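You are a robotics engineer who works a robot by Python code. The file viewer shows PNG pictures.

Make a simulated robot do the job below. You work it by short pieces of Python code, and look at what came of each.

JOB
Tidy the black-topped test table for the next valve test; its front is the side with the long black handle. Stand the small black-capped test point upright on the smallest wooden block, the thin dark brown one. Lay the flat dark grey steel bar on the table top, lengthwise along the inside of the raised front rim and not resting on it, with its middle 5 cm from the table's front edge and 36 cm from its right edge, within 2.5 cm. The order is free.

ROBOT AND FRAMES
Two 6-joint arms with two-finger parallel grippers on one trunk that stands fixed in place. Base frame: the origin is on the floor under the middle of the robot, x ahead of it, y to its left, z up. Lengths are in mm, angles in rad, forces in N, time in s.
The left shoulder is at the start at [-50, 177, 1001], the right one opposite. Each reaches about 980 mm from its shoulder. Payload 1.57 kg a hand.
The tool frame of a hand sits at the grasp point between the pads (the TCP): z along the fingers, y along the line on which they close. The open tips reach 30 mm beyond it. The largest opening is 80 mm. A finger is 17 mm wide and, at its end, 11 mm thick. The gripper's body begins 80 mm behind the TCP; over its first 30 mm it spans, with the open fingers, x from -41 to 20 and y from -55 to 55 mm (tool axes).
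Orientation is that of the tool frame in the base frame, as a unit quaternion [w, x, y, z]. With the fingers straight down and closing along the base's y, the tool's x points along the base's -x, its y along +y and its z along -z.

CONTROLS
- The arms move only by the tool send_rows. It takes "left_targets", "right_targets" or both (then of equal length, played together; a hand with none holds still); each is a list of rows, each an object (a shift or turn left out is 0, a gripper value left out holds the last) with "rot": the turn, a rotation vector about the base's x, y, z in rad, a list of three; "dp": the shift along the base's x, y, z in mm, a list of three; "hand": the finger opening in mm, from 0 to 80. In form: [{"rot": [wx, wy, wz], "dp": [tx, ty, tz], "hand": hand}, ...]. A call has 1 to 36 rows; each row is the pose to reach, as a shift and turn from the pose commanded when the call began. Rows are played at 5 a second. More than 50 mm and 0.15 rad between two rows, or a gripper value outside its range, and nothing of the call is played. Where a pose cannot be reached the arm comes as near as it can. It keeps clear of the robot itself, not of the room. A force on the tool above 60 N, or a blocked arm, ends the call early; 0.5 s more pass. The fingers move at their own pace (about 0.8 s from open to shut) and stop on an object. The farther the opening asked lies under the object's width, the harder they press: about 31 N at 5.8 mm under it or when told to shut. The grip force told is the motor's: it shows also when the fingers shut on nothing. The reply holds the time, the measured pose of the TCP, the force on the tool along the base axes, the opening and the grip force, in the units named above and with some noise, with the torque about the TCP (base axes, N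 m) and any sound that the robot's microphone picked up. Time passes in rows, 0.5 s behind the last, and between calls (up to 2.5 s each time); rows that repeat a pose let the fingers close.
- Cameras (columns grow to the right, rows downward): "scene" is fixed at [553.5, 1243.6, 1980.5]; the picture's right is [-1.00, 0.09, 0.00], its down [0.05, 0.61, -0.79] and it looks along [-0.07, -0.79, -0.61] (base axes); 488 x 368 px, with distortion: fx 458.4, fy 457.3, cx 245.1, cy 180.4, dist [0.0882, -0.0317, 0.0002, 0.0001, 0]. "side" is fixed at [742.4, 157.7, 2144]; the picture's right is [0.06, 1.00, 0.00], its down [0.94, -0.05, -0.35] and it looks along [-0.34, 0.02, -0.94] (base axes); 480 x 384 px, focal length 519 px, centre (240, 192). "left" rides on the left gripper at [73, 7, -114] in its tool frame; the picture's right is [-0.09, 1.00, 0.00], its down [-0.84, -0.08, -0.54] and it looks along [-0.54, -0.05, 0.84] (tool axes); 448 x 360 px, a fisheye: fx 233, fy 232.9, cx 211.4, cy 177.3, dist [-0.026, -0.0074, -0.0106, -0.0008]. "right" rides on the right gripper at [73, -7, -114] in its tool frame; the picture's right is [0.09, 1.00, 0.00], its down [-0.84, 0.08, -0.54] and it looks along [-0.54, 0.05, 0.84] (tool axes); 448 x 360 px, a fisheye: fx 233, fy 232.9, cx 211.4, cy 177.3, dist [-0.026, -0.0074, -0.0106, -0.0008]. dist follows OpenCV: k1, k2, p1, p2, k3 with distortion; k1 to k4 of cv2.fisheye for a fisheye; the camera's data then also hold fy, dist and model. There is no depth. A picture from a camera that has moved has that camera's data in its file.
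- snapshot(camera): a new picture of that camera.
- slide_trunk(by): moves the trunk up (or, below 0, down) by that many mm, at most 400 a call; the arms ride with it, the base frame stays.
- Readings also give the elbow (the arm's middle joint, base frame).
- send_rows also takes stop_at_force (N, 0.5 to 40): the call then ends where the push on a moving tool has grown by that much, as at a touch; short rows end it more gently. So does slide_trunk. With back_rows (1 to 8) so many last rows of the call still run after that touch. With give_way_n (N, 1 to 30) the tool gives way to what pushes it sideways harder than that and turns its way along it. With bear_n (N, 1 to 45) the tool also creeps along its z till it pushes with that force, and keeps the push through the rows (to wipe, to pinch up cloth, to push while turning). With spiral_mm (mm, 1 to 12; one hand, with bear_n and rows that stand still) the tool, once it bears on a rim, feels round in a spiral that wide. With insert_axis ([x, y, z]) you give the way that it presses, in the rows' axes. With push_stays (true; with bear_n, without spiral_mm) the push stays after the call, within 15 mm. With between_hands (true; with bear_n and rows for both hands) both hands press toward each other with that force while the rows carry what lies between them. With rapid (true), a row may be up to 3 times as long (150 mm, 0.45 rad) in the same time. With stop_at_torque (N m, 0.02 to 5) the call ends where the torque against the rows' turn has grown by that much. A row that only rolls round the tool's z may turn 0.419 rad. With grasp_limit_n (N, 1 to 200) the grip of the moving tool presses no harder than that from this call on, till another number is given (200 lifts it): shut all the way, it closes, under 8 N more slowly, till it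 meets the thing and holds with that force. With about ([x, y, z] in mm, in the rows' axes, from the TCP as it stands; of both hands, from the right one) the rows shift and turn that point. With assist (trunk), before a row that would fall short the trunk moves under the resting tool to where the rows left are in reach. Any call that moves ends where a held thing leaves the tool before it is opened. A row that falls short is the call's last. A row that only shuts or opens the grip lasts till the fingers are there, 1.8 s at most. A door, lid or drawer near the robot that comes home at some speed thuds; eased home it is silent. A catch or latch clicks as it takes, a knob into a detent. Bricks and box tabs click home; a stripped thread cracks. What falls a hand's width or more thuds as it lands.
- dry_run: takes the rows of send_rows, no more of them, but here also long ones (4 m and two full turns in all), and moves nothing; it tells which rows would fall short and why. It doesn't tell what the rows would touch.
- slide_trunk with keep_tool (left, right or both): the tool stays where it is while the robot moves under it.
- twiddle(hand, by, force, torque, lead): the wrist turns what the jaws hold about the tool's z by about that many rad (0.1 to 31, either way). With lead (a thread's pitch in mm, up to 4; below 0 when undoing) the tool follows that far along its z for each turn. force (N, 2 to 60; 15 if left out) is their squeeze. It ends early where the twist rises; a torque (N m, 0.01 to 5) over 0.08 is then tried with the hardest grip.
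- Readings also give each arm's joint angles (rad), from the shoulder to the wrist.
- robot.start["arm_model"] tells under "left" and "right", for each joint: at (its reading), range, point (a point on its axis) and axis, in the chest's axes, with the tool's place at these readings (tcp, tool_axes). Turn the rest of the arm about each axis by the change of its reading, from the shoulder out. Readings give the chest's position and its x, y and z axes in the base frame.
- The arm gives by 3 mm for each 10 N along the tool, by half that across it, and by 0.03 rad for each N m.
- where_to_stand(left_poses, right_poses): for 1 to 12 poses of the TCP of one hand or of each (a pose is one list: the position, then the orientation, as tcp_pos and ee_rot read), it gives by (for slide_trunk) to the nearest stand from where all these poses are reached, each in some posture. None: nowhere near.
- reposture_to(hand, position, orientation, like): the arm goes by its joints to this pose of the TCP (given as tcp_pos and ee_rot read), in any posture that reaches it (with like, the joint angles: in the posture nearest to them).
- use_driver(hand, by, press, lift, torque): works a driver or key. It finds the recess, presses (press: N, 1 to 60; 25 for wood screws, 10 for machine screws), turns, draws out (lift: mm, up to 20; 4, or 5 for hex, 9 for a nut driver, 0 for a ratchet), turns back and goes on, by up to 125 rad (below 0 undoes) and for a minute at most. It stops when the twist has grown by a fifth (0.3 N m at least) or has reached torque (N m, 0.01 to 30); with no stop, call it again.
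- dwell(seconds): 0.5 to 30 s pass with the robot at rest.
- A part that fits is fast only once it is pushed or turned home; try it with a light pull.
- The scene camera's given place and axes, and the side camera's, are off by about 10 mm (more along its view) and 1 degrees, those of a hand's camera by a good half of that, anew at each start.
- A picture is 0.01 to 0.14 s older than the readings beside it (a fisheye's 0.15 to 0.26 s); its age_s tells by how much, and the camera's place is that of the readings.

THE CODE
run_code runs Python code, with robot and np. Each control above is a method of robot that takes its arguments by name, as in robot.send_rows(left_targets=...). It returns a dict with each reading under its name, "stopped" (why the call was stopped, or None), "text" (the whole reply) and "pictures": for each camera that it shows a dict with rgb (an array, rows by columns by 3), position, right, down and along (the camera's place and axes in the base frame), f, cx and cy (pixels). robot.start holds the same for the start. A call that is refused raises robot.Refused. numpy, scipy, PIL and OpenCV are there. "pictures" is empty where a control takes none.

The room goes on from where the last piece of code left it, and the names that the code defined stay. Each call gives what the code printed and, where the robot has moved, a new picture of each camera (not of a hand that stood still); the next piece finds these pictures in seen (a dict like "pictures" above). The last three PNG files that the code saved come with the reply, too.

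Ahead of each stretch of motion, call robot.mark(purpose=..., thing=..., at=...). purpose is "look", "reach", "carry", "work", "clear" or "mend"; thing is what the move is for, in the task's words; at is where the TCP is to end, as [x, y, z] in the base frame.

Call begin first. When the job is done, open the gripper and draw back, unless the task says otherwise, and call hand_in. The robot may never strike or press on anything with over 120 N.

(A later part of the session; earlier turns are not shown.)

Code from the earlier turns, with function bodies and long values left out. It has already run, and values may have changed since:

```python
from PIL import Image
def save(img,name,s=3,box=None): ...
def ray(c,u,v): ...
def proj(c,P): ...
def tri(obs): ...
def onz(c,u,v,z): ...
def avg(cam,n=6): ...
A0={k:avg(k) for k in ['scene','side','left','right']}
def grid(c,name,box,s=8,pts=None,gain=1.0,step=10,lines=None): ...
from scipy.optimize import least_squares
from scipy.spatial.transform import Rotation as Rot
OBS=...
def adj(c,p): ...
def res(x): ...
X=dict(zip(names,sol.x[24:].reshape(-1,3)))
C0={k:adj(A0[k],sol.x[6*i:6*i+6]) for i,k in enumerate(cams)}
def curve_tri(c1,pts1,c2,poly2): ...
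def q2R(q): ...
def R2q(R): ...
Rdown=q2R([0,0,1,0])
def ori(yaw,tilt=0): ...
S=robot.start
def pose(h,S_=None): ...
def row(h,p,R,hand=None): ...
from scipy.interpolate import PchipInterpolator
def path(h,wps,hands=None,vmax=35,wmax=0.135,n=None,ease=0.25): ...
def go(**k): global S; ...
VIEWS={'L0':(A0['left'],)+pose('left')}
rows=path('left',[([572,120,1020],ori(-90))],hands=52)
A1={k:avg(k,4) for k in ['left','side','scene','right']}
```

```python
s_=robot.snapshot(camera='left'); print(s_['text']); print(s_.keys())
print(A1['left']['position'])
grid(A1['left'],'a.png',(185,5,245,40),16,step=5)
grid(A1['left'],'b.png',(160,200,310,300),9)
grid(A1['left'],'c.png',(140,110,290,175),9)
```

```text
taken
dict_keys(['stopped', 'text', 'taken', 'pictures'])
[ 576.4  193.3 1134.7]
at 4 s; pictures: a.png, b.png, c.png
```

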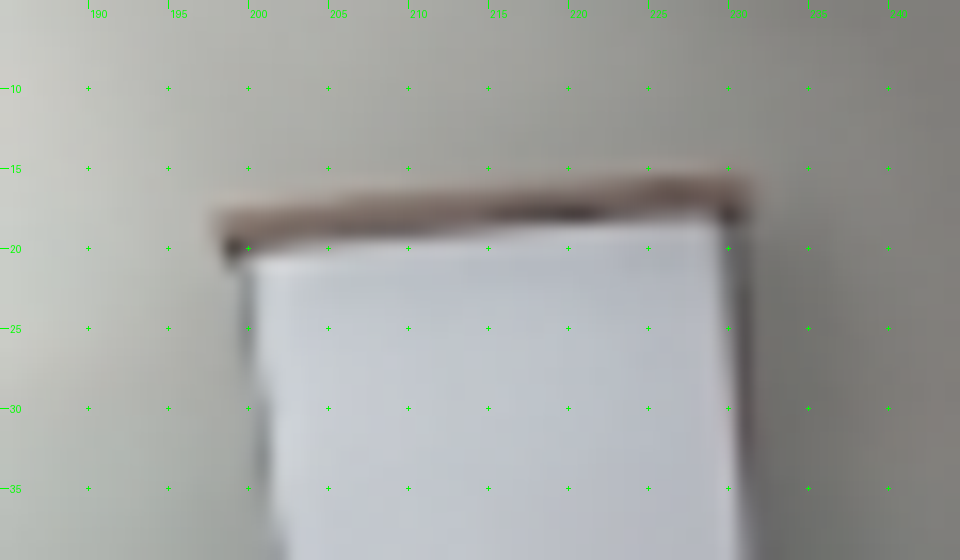

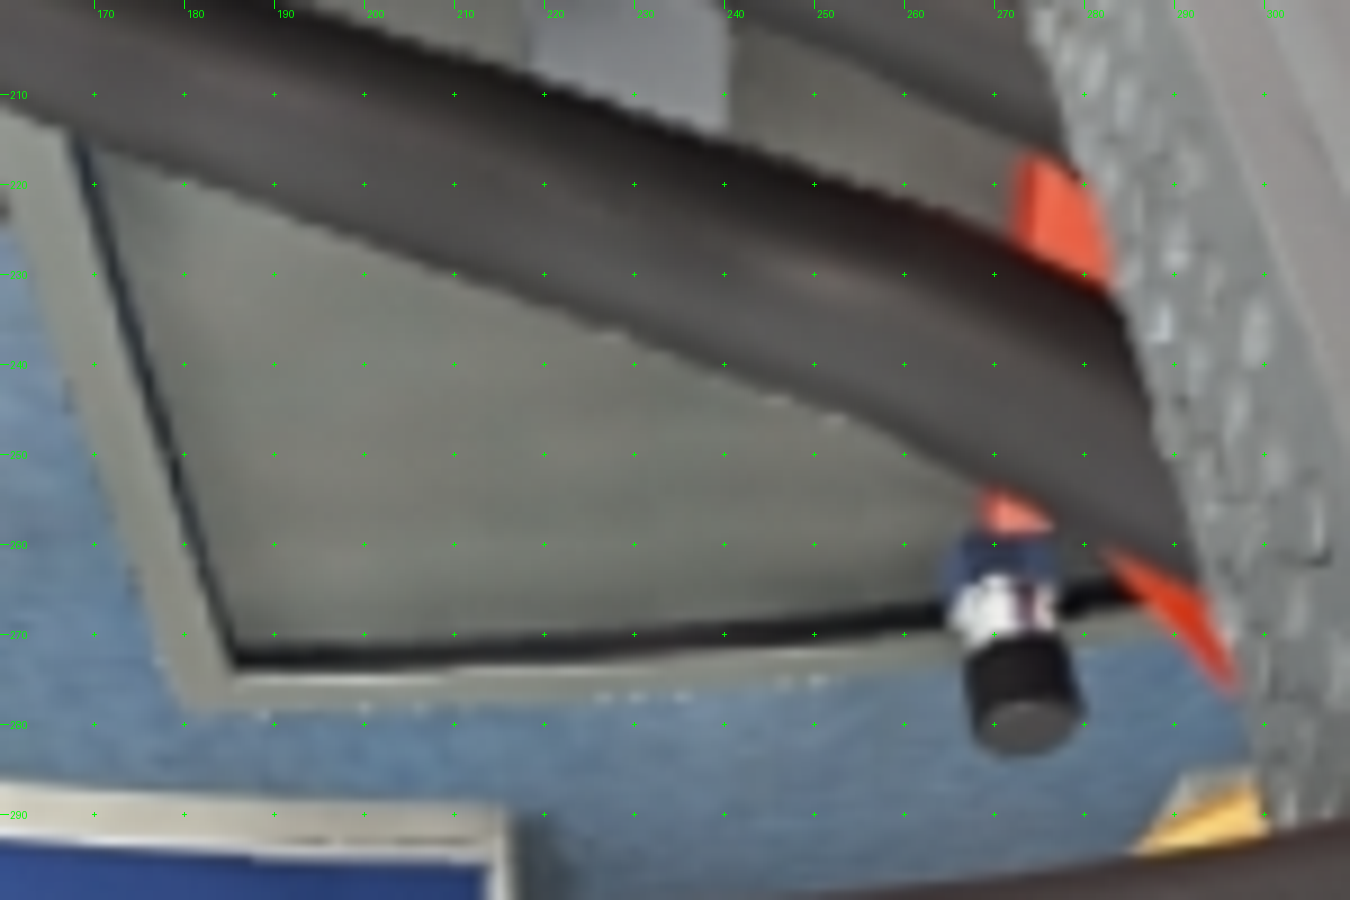

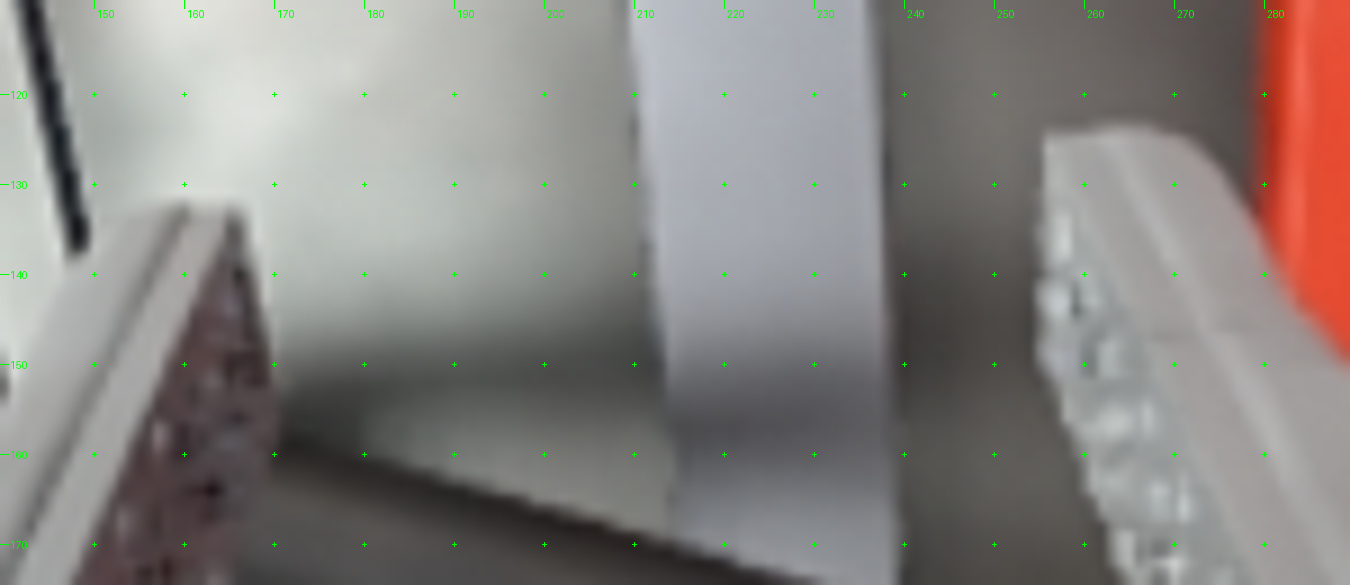

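```python
for n in OBS:
    if 'left' in OBS[n]: OBS[n]['L0']=OBS[n].pop('left')
OBS['bFL']['L1']=(199.3,19.3); OBS['bBL']['L1']=(230.3,17.2)
OBS['FR']['L1']=(180,278.7); OBS['FRi']['L1']=(185,274.3); OBS['cap']['L1']=(273.4,280.4)
OBS['rFR']['L1']=(269.3,259.3)
FING=[('L1',(8.5,-26.1,30),(165.7,132.5)),('L1',(-8.5,-26.1,30),(170,155.5)),('L1',(8.5,26.1,30),(255.5,124.5)),('L1',(-8.5,26.1,30),(255,149)),
      ('L0',(8.5,-40,30),(144,134)),('L0',(-8.5,-40,30),(149.5,157.5)),('L0',(8.5,40,30),(278.7,123.7)),('L0',(-8.5,40,30),(277.7,149.5))]
for v,q,uv in FING:
    c,p,R=VIEWS[v]; print(proj(c,p+R.apply(q)).round(1),uv)
for v in VIEWS:
    c,p,R=VIEWS[v]; print(v,R.inv().apply(c['position']-p),R.inv().apply(c['along']))
def adjh(v,p):
    c,_,R=VIEWS[v]; return adj(c,np.r_[R.apply(p[:3]),R.apply(p[3:])])
# bar edge points seen in L1
EDGE=[('L1','bFL','bFR',(211.7,140)),('L1','bBL','bBR',(237.7,140)),('L1','bFL','bFR',(217.8,203)),('L1','bBL','bBR',(240.5,208))]
def fit(usef=True,verbose=True):
    global X,CC,HP
    names=list(OBS); vs=list(VIEWS); nv=len(vs)
    base={k:A0[k] for k in ['scene','side','right']}; base.update({v:VIEWS[v][0] for v in vs})
    X0=np.array([X[n] if n in X else tri([(base[k],*uv) for k,uv in OBS[n].items()])[0] for n in names])
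    def cam(x):
        C={k:adj(A0[k],x[6*i:6*i+6]) for i,k in enumerate(['scene','side','right'])}
        for j,v in enumerate(vs): C[v]=adj(adjh(v,x[18:24]),x[24+6*j:30+6*j])
        return C
    m=24+6*nv
    def res(x):
        r=[];C=cam(x)
        for i in range(4):
            p=x[6*i:6*i+6]; s=1 if i<2 else .55
            r+=list(p[:3]/(9*s))+list(p[3:]/(0.015*s))
        for j in range(nv):
            p=x[24+6*j:30+6*j]; r+=list(p[:3]/0.7)+list(p[3:]/0.002)
        Y=dict(zip(names,x[m:].reshape(-1,3)))
        for n in names:
            for k,uv in OBS[n].items(): r+=list((proj(C[k],Y[n])-uv)/0.5)
        for g in [['FR','FRi','FL'],['bFR','bBR','bFL','bBL'],['tFR','tBR','tFL','tBL'],['lFR','lBR'],['rFR','rFL']]:
            z=np.array([Y[n][2] for n in g]); r+=list((z-z.mean())/0.3)
        for v,a,b,uv in EDGE:
            o,d=ray(C[v],*uv); n=np.cross(d,Y[b]-Y[a]); r.append((Y[a]-o)@n/np.linalg.norm(n)/0.5)
        if usef:
            for v,q,uv in FING:
                c,p,R=VIEWS[v]; r+=list((proj(C[v],p+R.apply(q))-uv)/2.0)
        return np.array(r)
    sol=least_squares(res,np.r_[np.zeros(m),X0.ravel()],x_scale='jac')
    X=dict(zip(names,sol.x[m:].reshape(-1,3))); CC=cam(sol.x); HP=sol.x[18:24]
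    sd=np.sqrt(np.diag(np.linalg.inv(sol.jac.T@sol.jac)))[m:].reshape(-1,3)
    np.set_printoptions(suppress=True)
    print(sol.cost,len(sol.fun)-len(sol.x)); print(sol.x[:m].reshape(-1,6).round(4))
    for n,s in zip(names,sd): print(n,X[n].round(1),s.round(1))
fit(False); fit(True)
```

```text
[172.  145.3] (165.7, 132.5)
[176.1 166.6] (170, 155.5)
[248.5 138.8] (255.5, 124.5)
[249.  160.7] (255, 149)
[151.4 149.2] (144, 134)
[156.3 169.7] (149.5, 157.5)
[265.7 139.2] (278.7, 123.7)
[265.4 160.7] (277.7, 149.5)
L0 [  73.78305242    8.54758305 -114.9       ] [-0.53850052 -0.0502771   0.8411    ]
L1 [  72.22132495    7.02132495 -113.47674307] [-0.53977926 -0.05097926  0.84023556]
32.41046269729108 96
[[ -1.8761  -7.3174   3.5542   0.013    0.0185  -0.0177]
 [  3.2509   0.6804   3.8271  -0.0035   0.003   -0.0096]
 [  0.4964   3.5664   2.8407   0.0181   0.0037   0.0057]
 [-14.4462  -0.2662   5.0302   0.0057  -0.0087  -0.0045]
 [  0.1213   0.1353   0.2029   0.0002  -0.0007  -0.0006]
 [ -0.1395  -0.1665  -0.3044   0.0002   0.0005   0.0009]]
FR [ 495.5 -142.8  927.8] [1.5 2.  4.4]
FRi [ 506.7 -130.8  927.9] [1.5 1.9 4.4]
FL [492.9 604.1 927.8] [2.6 2.8 4.4]
bFR [568.  -18.  932.4] [1.3 1.5 4.4]
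bBR [593.1 -17.9 932.5] [1.3 1.5 4.4]
bFL [567.6 201.3 932.4] [1.2 1.2 4.4]
bBL [592.  201.1 932.4] [1.3 1.2 4.4]
tFR [ 517.8  390.3 1034.1] [1.7 1.8 4.1]
tBR [ 605.   385.8 1034.4] [1.7 1.9 4.1]
tFL [ 527.1  577.3 1034.3] [2.4 2.7 4.1]
tBL [ 614.4  572.8 1034.3] [2.4 2.7 4.1]
lFR [525.9 361.  988.8] [1.6 1.8 4.3]
lBR [624.  364.2 989. ] [1.8 1.9 4.3]
lFRb [527.6 360.5 925. ] [1.7 1.9 4.8]
rFR [634.6 -98.3 930.7] [1.6 1.9 4.4]
rFL [633.4 349.1 930.7] [1.8 1.9 4.4]
cap [ 640.  -119.9  956. ] [1.7 1.9 4.3]
43.79879100875453 112
[[ -2.275   -7.9658   1.1856   0.0168   0.0191  -0.017 ]
 [  3.6011  -2.3469  -6.5118  -0.0016   0.0034  -0.0091]
 [  1.0251   3.799   -5.0132   0.0146   0.0072   0.0052]
 [-15.4971  -2.1307  15.2125   0.0023  -0.0063  -0.0064]
 [  0.1167  -0.4544   0.1475  -0.0004   0.0001  -0.0005]
 [  0.4133  -0.1928  -0.4511  -0.0005  -0.0003   0.0009]]
FR [ 495.6 -143.6  916.9] [1.3 1.8 2.4]
FRi [ 506.8 -131.6  917. ] [1.3 1.7 2.4]
FL [492.2 603.9 916.9] [2.3 2.4 2.4]
bFR [567.9 -18.7 922.1] [0.9 1.3 2.5]
bBR [593.  -18.6 922.2] [0.9 1.3 2.5]
bFL [567.2 200.5 922.1] [0.7 0.8 2.5]
bBL [591.5 200.4 922.1] [0.7 0.8 2.5]
tFR [ 517.6  389.1 1023.9] [1.3 1.5 2.1]
tBR [ 604.8  384.6 1024.2] [1.4 1.5 2.1]
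tFL [ 526.6  576.6 1024.1] [2.  2.3 2.1]
tBL [ 614.1  572.1 1024.1] [2.1 2.2 2.1]
lFR [525.7 359.9 978.4] [1.3 1.5 2.5]
lBR [623.8 363.3 978.5] [1.4 1.6 2.5]
lFRb [527.2 359.7 914.4] [1.4 1.6 3.2]
rFR [634.8 -99.  920. ] [1.3 1.7 2.5]
rFL [633.2 348.4 919.9] [1.4 1.6 2.5]
cap [ 640.1 -120.6  945.4] [1.3 1.7 2.4]
at 4 s; pictures: none, as the robot has not moved
```

```python
def fit(usef=True,extra=None,show=None):
    global X,CC,HP
    names=list(OBS); vs=list(VIEWS); nv=len(vs)
    base={k:A0[k] for k in ['scene','side','right']}; base.update({v:VIEWS[v][0] for v in vs})
    X0=np.array([X[n] if n in X else tri([(base[k],*uv) for k,uv in OBS[n].items()])[0] for n in names])
    def cam(x):
        C={k:adj(A0[k],x[6*i:6*i+6]) for i,k in enumerate(['scene','side','right'])}
        for j,v in enumerate(vs): C[v]=adj(adjh(v,x[18:24]),x[24+6*j:30+6*j])
        return C
    m=24+6*nv
    AL=[A0['scene']['along'],A0['side']['along'],A0['right']['along'],np.array([-.54,-.05,.84])]
    def res(x):
        r=[];C=cam(x)
        for i in range(4):
            p=x[6*i:6*i+6]; s=1 if i<2 else .6
            a=p[:3]@AL[i]
            r+=list((p[:3]-a*AL[i])/(8*s))+[a/(25*s)]+list(p[3:]/(0.015*s))
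        for j in range(nv):
            p=x[24+6*j:30+6*j]; r+=list(p[:3]/0.7)+list(p[3:]/0.002)
        Y=dict(zip(names,x[m:].reshape(-1,3)))
        for n in names:
            for k,uv in OBS[n].items(): r+=list((proj(C[k],Y[n])-uv)/0.5)
        for g in [['FR','FRi','FL'],['bFR','bBR','bFL','bBL'],['tFR','tBR','tFL','tBL'],['lFR','lBR'],['rFR','rFL']]:
            z=np.array([Y[n][2] for n in g]); r+=list((z-z.mean())/0.3)
        for v,a,b,uv in EDGE:
            o,d=ray(C[v],*uv); n=np.cross(d,Y[b]-Y[a]); r.append((Y[a]-o)@n/np.linalg.norm(n)/0.5)
        if usef:
            for v,q,uv in FING:
                c,p,R=VIEWS[v]; p=c['position']-R.apply([73,7,-114])
                r+=list((proj(adjh(v,x[18:24]),p+R.apply(q))-uv)/1.2)
        if extra: r+=extra(Y,C)
        return np.array(r)
    sol=least_squares(res,np.r_[np.zeros(m),X0.ravel()],x_scale='jac')
    X=dict(zip(names,sol.x[m:].reshape(-1,3))); CC=cam(sol.x); HP=sol.x[18:24]
    sd=np.sqrt(np.diag(np.linalg.inv(sol.jac.T@sol.jac)))[m:].reshape(-1,3)
    print(sol.cost,len(sol.fun)-len(sol.x)); print(sol.x[:m].reshape(-1,6).round(4))
    for n,s in zip(names,sd):
        if show is None or n in show: print(n,X[n].round(1),s.round(1))
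fit(False,show=['FR','bFL','cap']); fit(True)
for v,q,uv in FING:
    c,p,R=VIEWS[v]; print(proj(CC[v],p+R.apply(q)).round(1),uv)
H2=curve_tri(CC['side'],[(187,350),(192,330),(195.5,310),(198,290),(200,275)],CC['scene'],[(144,154),(152,163),(160,174),(170,186),(180,195),(192,202),(205,207),(220,213),(232,220),(243,230),(248,242),(250,260)])
p,R=pose('left')
tips=[p+R.apply([a,b,30]) for a in (8.5,-8.5) for b in (-37,-26,26,37)]
grid(A1['scene'],'a.png',(170,160,230,250),12,pts=proj(CC['scene'],np.array(tips)))
```

```text
27.711257522130357 100
[[ -2.0958  -8.4653  -3.1265   0.0144   0.0186  -0.0173]
 [  2.036    0.5832  -4.9598  -0.0036   0.0019  -0.0092]
 [  1.6551   3.3118  -5.0299   0.0174   0.0067   0.006 ]
 [-15.0776  -0.3171  13.9235   0.0059  -0.0078  -0.005 ]
 [  0.0283   0.035    0.2473   0.0001  -0.0005  -0.0008]
 [ -0.0221  -0.087   -0.2253   0.0001   0.0003   0.001 ]]
FR [ 495.7 -143.2  918.8] [1.6 2.3 6.2]
bFL [567.7 201.  923.5] [1.2 1.3 6.1]
cap [ 640.2 -120.2  947. ] [1.9 2.2 6.1]
31.698499106135724 116
[[ -2.3753 -13.8766  -7.8546   0.0156   0.0191  -0.0168]
 [  0.9295  -0.0873 -12.5215  -0.0038   0.0019  -0.0088]
 [  2.628    3.5093  -8.8405   0.0172   0.0086   0.0065]
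 [-16.8181  -1.362   17.5364   0.006   -0.0054  -0.0059]
 [ -0.3415  -0.0499   0.0375   0.       0.0005  -0.001 ]
 [  0.355    0.0059   0.0215  -0.0003  -0.0002   0.0012]]
FR [ 495.8 -143.1  915.8] [1.4 2.2 2.6]
FRi [ 507.  -131.2  915.9] [1.4 2.1 2.6]
FL [492.5 601.  915.8] [2.2 3.4 2.6]
bFR [567.9 -18.7 920.6] [1.  1.5 2.6]
bBR [592.8 -18.6 920.7] [1.1 1.5 2.7]
bFL [567.2 199.7 920.6] [0.9 0.9 2.6]
bBL [591.5 199.6 920.6] [0.9 1.  2.7]
tFR [ 517.8  387.9 1022.3] [1.3 1.9 2.2]
tBR [ 604.4  383.4 1022.5] [1.4 1.9 2.2]
tFL [ 526.7  574.  1022.4] [2.  3.1 2.2]
tBL [ 613.6  569.6 1022.4] [2.1 3.1 2.2]
lFR [525.7 358.8 977. ] [1.3 1.8 2.6]
lBR [623.4 362.  977.2] [1.5 1.9 2.6]
lFRb [527.2 358.4 913.4] [1.4 2.  3.3]
rFR [634.4 -98.6 918.7] [1.4 2.  2.7]
rFL [632.8 347.  918.6] [1.5 1.9 2.7]
cap [ 639.7 -120.2  943.8] [1.5 2.1 2.5]
[165.  130.2] (165.7, 132.5)
[169.8 155.6] (170, 155.5)
[254.5 123.2] (255.5, 124.5)
[254.6 149.3] (255, 149)
[142.5 135.7] (144, 134)
[148.2 159.9] (149.5, 157.5)
[275.1 124.8] (278.7, 123.7)
[274.3 150.2] (277.7, 149.5)
(187, 350) [ 673.   54. 1068.] 0.2
(192, 330) [ 629.   59. 1001.] 0.3
(195.5, 310) [583.  65. 962.] 0.1
(198, 290) [535.  70. 938.] 0.2
(200, 275) [496.  75. 918.] 0.1
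at 4 s; pictures: a.png
```

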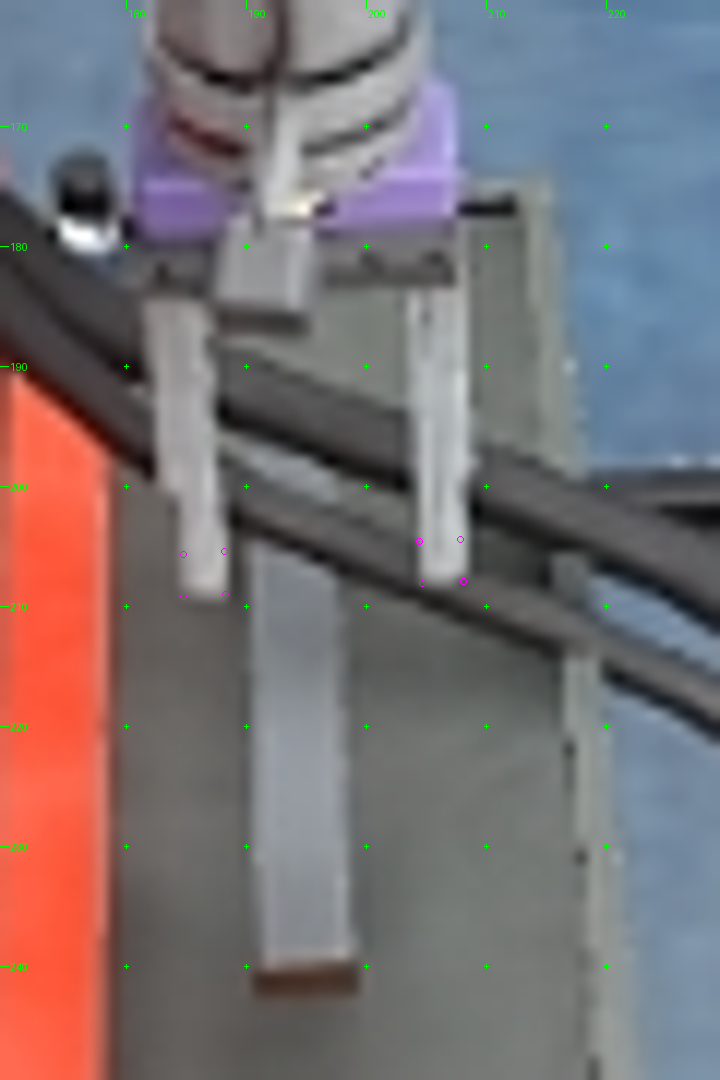

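```python
robot.mark(purpose='reach',thing='flat dark grey steel bar',at=[580,103,943])
go(left_targets=path('left',[([578.5,106,985],ori(-90)),([580,103,954],ori(-90))],vmax=22))
go(left_targets=[row('left',[580,103,z],ori(-90)) for z in (950,946,943)],stop_at_force=4)
A2={k:avg(k,4) for k in ['left','scene','right']}
VIEWS['L2']=(A2['left'],)+pose('left')
grid(A2['left'],'a.png',(0,0,448,360),3,step=20)
grid(A2['scene'],'b.png',(170,180,230,260),12)
grid(A2['right'],'c.png',(280,120,400,220),9,gain=1.3)
```

```text
time: 5.1
left_tcp_pos: [581.1, 104.1, 952.4]
left_ee_rot: [0.001, 0.707, 0.707, -0.001]
left_contact_force: [0.4, -0.1, 0.7]
left_ft_torque: [-0.01, 0.03, 0.0]
left_grip_width: 52.2
left_gripper_force: 0.1
left_joint angles: [-0.119, 0.593, 0.0, 1.667, -0.01, 1.436, -1.452]
left_elbow: [175.8, 151.3, 1259.1]
right_tcp_pos: [483.0, -176.9, 1181.0]
right_ee_rot: [-0.001, -0.001, 1.0, 0.001]
right_contact_force: [-0.1, -0.3, 0.1]
right_ft_torque: [0.02, 0.01, 0.02]
right_grip_width: 80.0
right_gripper_force: 0.0
right_joint angles: [0.0, 0.262, 0.0, 1.127, 0.0, 1.436, 0.0]
right_elbow: [80.6, -178.0, 1319.4]
left joints allow a turn about the tool's z of: [1.571, -4.363]
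trunk travel left (down, up): [-283.0, 45.0]
chest position: [-80.7, 0.0, 1005.7]
chest axes: [[0.991, 0.0, -0.1342], [0.0, 1.0, -0.0001], [0.1342, 0.0001, 0.991]]
time: 6.2
left_tcp_pos: [580.3, 102.1, 943.9]
left_ee_rot: [0.001, 0.707, 0.707, -0.001]
left_contact_force: [-0.2, 1.1, -0.5]
left_ft_torque: [0.02, 0.02, -0.02]
left_grip_width: 52.2
left_gripper_force: 0.1
left_joint angles: [-0.12, 0.597, 0.0, 1.693, -0.01, 1.436, -1.45]
left_elbow: [177.1, 152.0, 1256.4]
right_tcp_pos: [482.8, -177.0, 1181.0]
right_ee_rot: [-0.001, -0.001, 1.0, 0.001]
right_contact_force: [-0.1, -0.6, 0.2]
right_ft_torque: [-0.01, -0.01, -0.03]
right_grip_width: 80.0
right_gripper_force: 0.1
right_joint angles: [0.0, 0.262, 0.0, 1.127, 0.0, 1.436, 0.0]
right_elbow: [80.6, -178.0, 1319.4]
left joints allow a turn about the tool's z of: [1.571, -4.363]
trunk travel left (down, up): [-283.0, 45.0]
chest position: [-80.7, -0.1, 1005.7]
chest axes: [[0.991, 0.0, -0.1341], [0.0, 1.0, 0.0], [0.1341, 0.0, 0.991]]
at 6 s; pictures: scene, left, side, a.png, b.png, c.png
```

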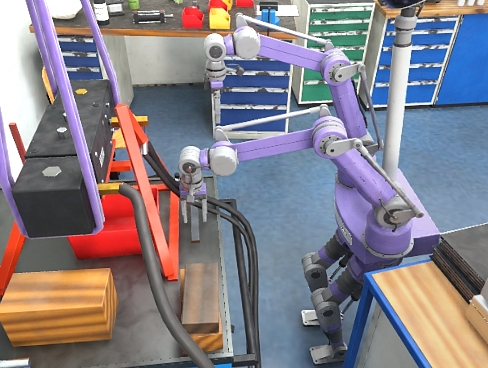

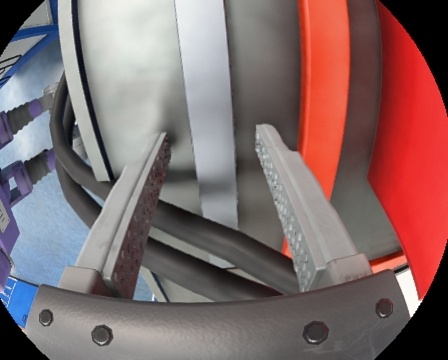

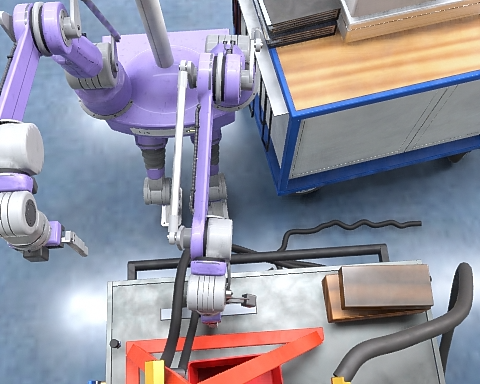

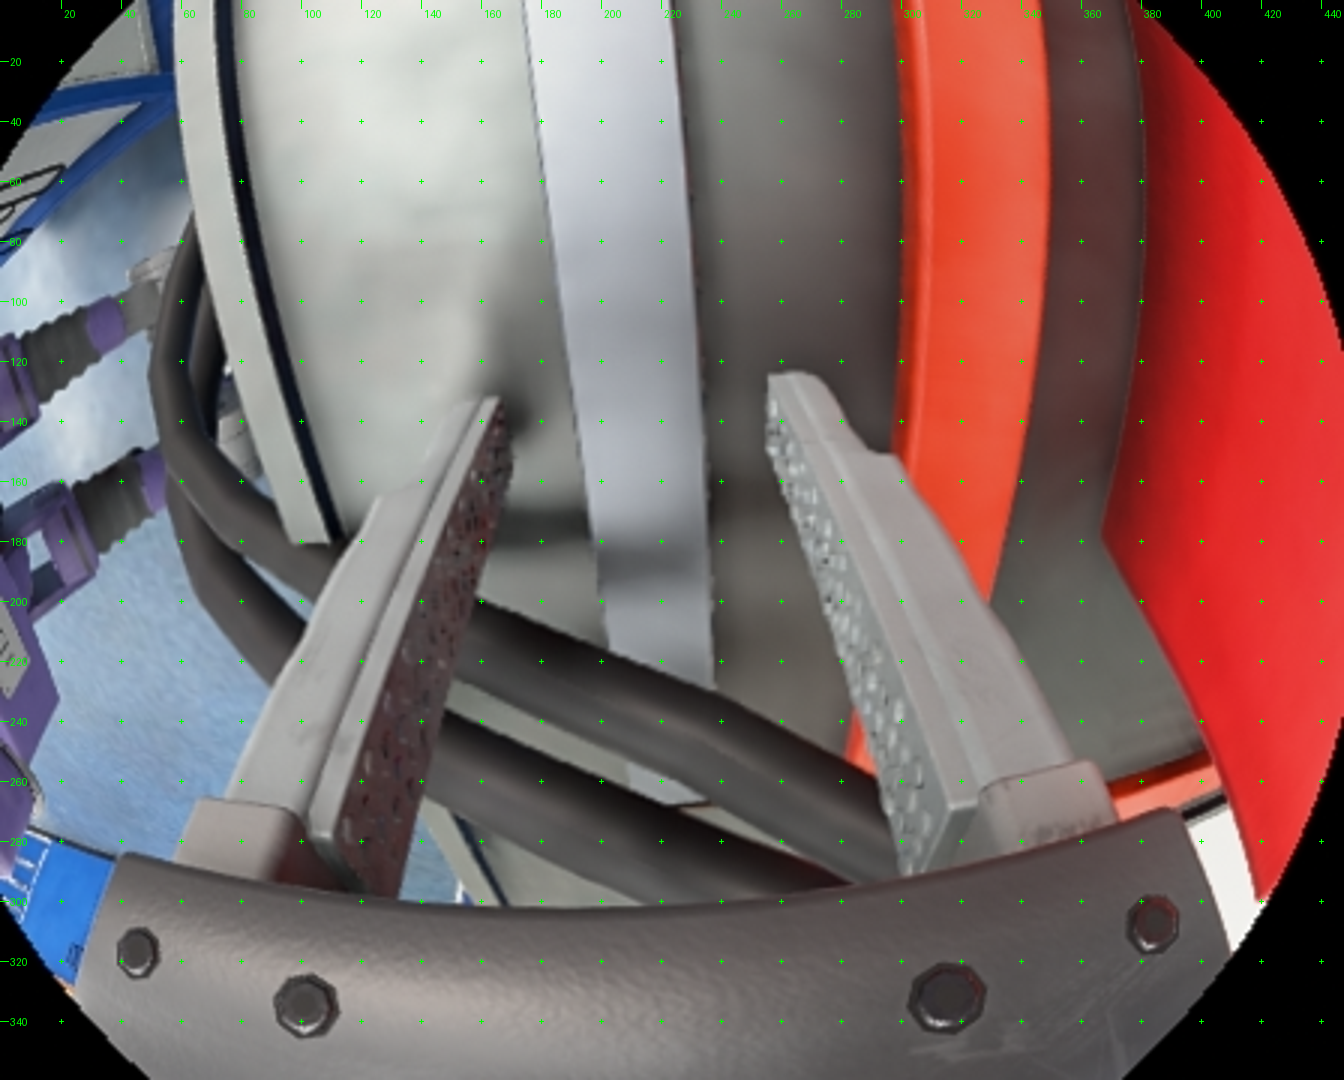

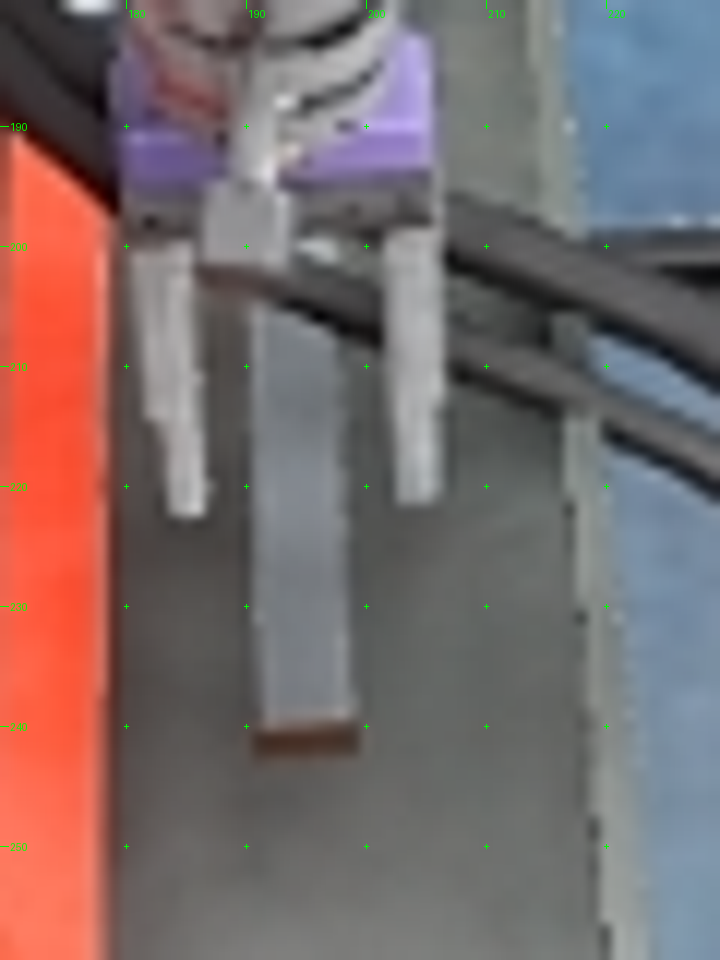

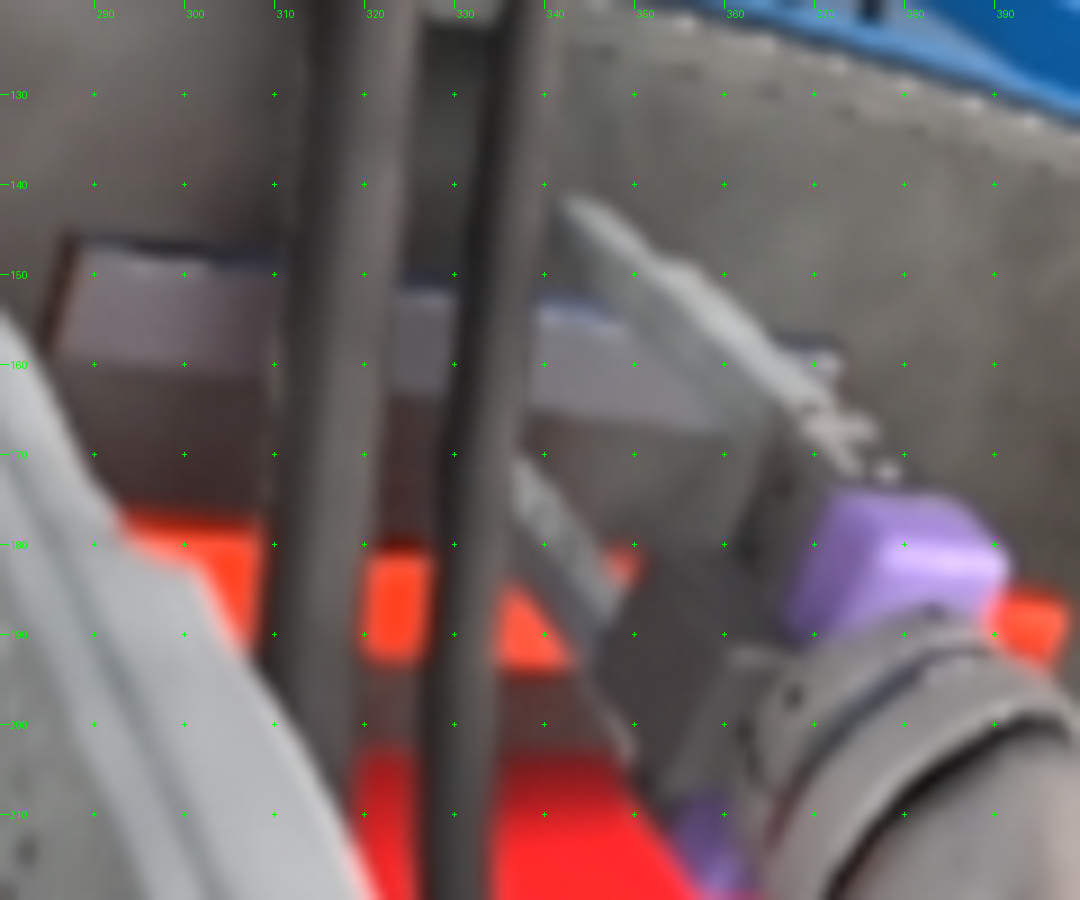

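```python
from scipy.ndimage import map_coordinates, gaussian_filter1d
def ortho(c,z,xr,yr,res=0.25):
    xs=np.arange(*xr,res); ys=np.arange(*yr,res)
    G=np.stack(np.meshgrid(xs,ys),-1); G=np.concatenate([G,np.full(G.shape[:2]+(1,),z)],-1)
    uv=proj(c,G); im=np.stack([map_coordinates(np.asarray(c['rgb'],float)[...,k],[uv[...,1],uv[...,0]],order=1) for k in range(3)],-1)
    return xs,ys,im
cs={v:adjh(v,HP) for v in ['L1','L2']}
ims=[]
from scipy.signal import find_peaks
for v,c in cs.items():
    xs,ys,im=ortho(c,916,(480,690),(140,165),0.15); ims.append(im)
    pr=im.mean(0); g=np.linalg.norm(gaussian_filter1d(pr,2,axis=0,order=1),axis=1)
    pk,_=find_peaks(g,height=1.5); print(v,c['position'].round(1),[(round(xs[i],1),round(g[i],1)) for i in pk])
Image.fromarray(np.vstack(ims).astype(np.uint8)).save('a.png')
```

```text
L1 [ 575.1  176.5 1117.1] [(np.float64(485.1), np.float64(2.7)), (np.float64(491.7), np.float64(1.8)), (np.float64(494.4), np.float64(25.1)), (np.float64(505.3), np.float64(25.4)), (np.float64(507.9), np.float64(20.6)), (np.float64(567.3), np.float64(10.4)), (np.float64(591.0), np.float64(12.6)), (np.float64(631.5), np.float64(5.4)), (np.float64(634.2), np.float64(7.0)), (np.float64(636.7), np.float64(3.7)), (np.float64(663.0), np.float64(7.8))]
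L2 [ 585.3  158.2 1040.4] [(np.float64(483.6), np.float64(1.6)), (np.float64(486.4), np.float64(1.6)), (np.float64(487.6), np.float64(1.5)), (np.float64(490.3), np.float64(1.6)), (np.float64(493.8), np.float64(1.6)), (np.float64(495.6), np.float64(20.5)), (np.float64(506.7), np.float64(28.5)), (np.float64(511.0), np.float64(18.6)), (np.float64(514.5), np.float64(2.8)), (np.float64(567.3), np.float64(4.9)), (np.float64(568.5), np.float64(15.5)), (np.float64(592.5), np.float64(24.6)), (np.float64(594.0), np.float64(2.9)), (np.float64(596.4), np.float64(3.1)), (np.float64(632.1), np.float64(7.5)), (np.float64(635.7), np.float64(7.1)), (np.float64(638.2), np.float64(5.1)), (np.float64(664.8), np.float64(11.6))]
at 6 s; pictures: a.png
```

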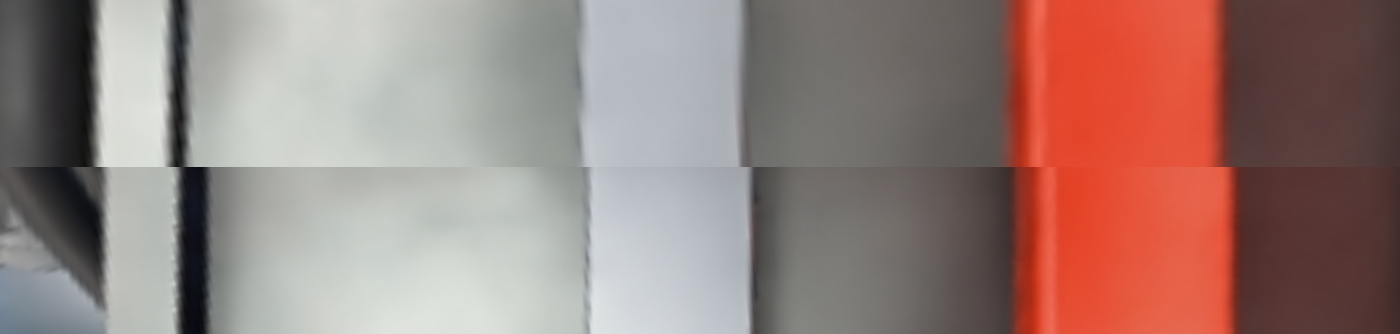

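```python
robot.mark(purpose='reach',thing='flat dark grey steel bar',at=[580,102,940.5])
go(left_targets=[dict(dp=[0,0,-2]),dict(dp=[0,0,-3.5])],stop_at_force=3)
if S['stopped'] is None:
    go(left_targets=[dict(dp=[0,0,0],hand=0),dict(dp=[0,0,0],hand=0)])
A3={k:avg(k,3) for k in ['left']}
grid(A3['left'],'a.png',(120,60,320,240),6,step=20)
```

```text
time: 6.9
left_tcp_pos: [580.0, 101.3, 939.8]
left_ee_rot: [0.001, 0.707, 0.707, -0.001]
left_contact_force: [0.0, -0.4, -0.7]
left_ft_torque: [-0.02, 0.03, 0.0]
left_grip_width: 52.2
left_gripper_force: 0.1
left_joint angles: [-0.12, 0.6, 0.0, 1.702, -0.01, 1.436, -1.45]
left_elbow: [177.9, 152.6, 1257.2]
right_tcp_pos: [482.9, -177.0, 1180.9]
right_ee_rot: [-0.001, -0.001, 1.0, 0.001]
right_contact_force: [-0.5, 0.2, 0.3]
right_ft_torque: [0.0, 0.01, -0.02]
right_grip_width: 80.0
right_gripper_force: 0.0
right_joint angles: [0.0, 0.262, 0.0, 1.127, 0.0, 1.436, 0.0]
right_elbow: [80.6, -178.0, 1319.4]
left joints allow a turn about the tool's z of: [1.571, -4.363]
trunk travel left (down, up): [-283.0, 45.0]
chest position: [-80.7, -0.1, 1005.7]
chest axes: [[0.991, 0.0, -0.1342], [0.0, 1.0, 0.0], [0.1342, 0.0, 0.991]]
time: 7.9
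left_tcp_pos: [580.1, 101.0, 939.9]
left_ee_rot: [0.0, 0.706, 0.708, 0.002]
left_contact_force: [0.4, -0.5, 0.1]
left_mean force: [0.43, 0.15, 0.41]
left_ft_torque: [0.01, 0.01, -0.05]
left_grip_width: 24.6
left_gripper_force: 30.7
left_joint angles: [-0.124, 0.6, 0.0, 1.702, -0.017, 1.436, -1.447]
left_elbow: [177.9, 152.6, 1257.2]
right_tcp_pos: [482.9, -177.0, 1180.9]
right_ee_rot: [-0.001, -0.001, 1.0, 0.001]
right_contact_force: [-0.4, 0.8, 0.3]
right_mean force: [-0.21, 0.11, 0.1]
right_ft_torque: [-0.01, 0.02, 0.04]
right_grip_width: 80.0
right_gripper_force: 0.1
right_joint angles: [0.0, 0.262, 0.0, 1.127, 0.0, 1.436, 0.0]
right_elbow: [80.6, -178.0, 1319.4]
left joints allow a turn about the tool's z of: [1.571, -4.363]
trunk travel left (down, up): [-283.0, 45.0]
chest position: [-80.7, -0.1, 1005.7]
chest axes: [[0.991, 0.0, -0.1342], [0.0, 1.0, 0.0], [0.1342, 0.0, 0.991]]
at 8 s; pictures: scene, left, side, a.png
```

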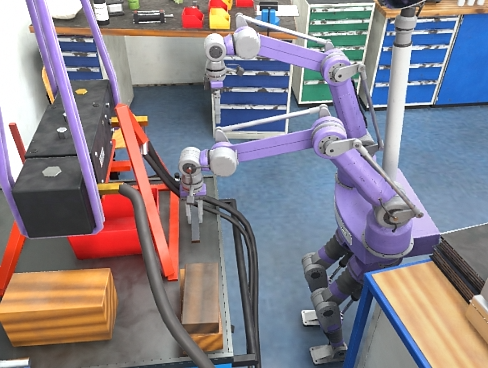

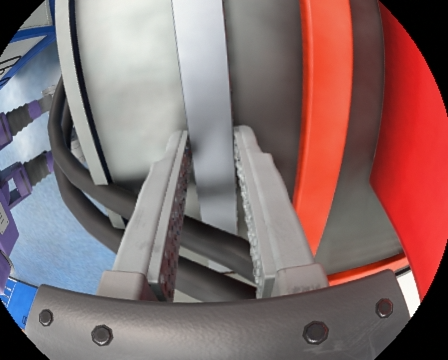

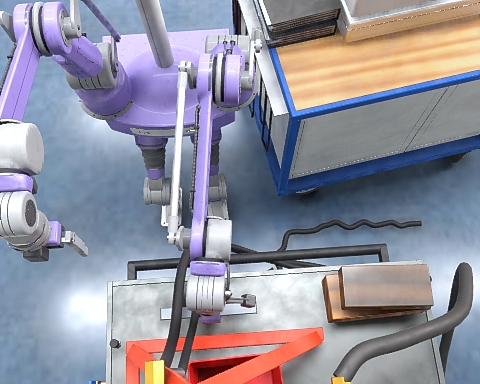

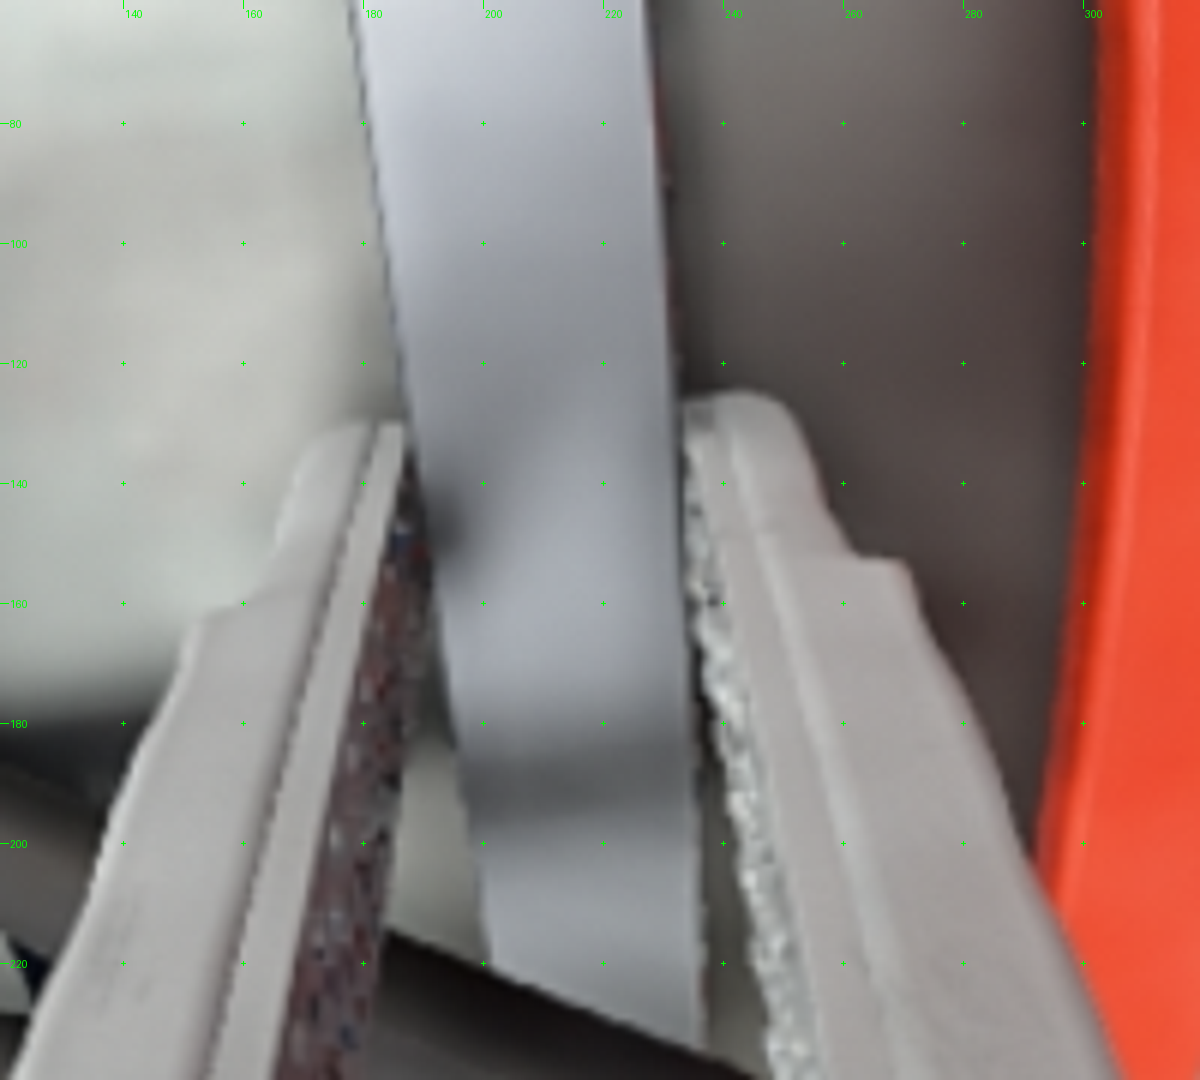

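```python
robot.mark(purpose='carry',thing='flat dark grey steel bar',at=[545,232,940])
Rb=pose('left')[1]
rows=path('left',[([580,104,950],Rb),([574,165,951],Rb),([553,215,950],Rb),([545,232,945],Rb)],vmax=16)
print(len(rows)); go(left_targets=rows)
A4={k:avg(k,4) for k in ['left','scene','right','side']}
VIEWS4=(A4['left'],)+pose('left')
grid(A4['scene'],'a.png',(170,180,250,290),10)
grid(A4['right'],'b.png',(300,110,448,220),8,gain=1.3)
```

```text
13
time: 11.0
left_tcp_pos: [545.2, 233.2, 945.7]
left_ee_rot: [-0.001, 0.706, 0.708, 0.002]
left_contact_force: [-0.4, 0.2, -5.0]
left_ft_torque: [0.04, 0.03, 0.01]
left_grip_width: 24.6
left_gripper_force: 31.4
left_joint angles: [0.098, 0.485, 0.0, 1.765, 0.01, 1.436, -1.669]
left_elbow: [147.2, 189.7, 1282.4]
right_tcp_pos: [483.3, -176.9, 1180.8]
right_ee_rot: [-0.001, -0.001, 1.0, 0.001]
right_contact_force: [-0.3, 0.8, 0.3]
right_ft_torque: [0.0, 0.02, -0.01]
right_grip_width: 80.0
right_gripper_force: 0.2
right_joint angles: [0.0, 0.262, 0.0, 1.127, 0.0, 1.436, 0.0]
right_elbow: [80.6, -178.0, 1319.4]
left joints allow a turn about the tool's z of: [1.222, -4.538]
trunk travel left (down, up): [-283.0, 45.0]
chest position: [-80.4, 0.0, 1005.7]
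chest axes: [[0.9909, 0.0, -0.1345], [0.0, 1.0, -0.0001], [0.1345, 0.0001, 0.9909]]
at 11 s; pictures: scene, left, side, a.png, b.png
```

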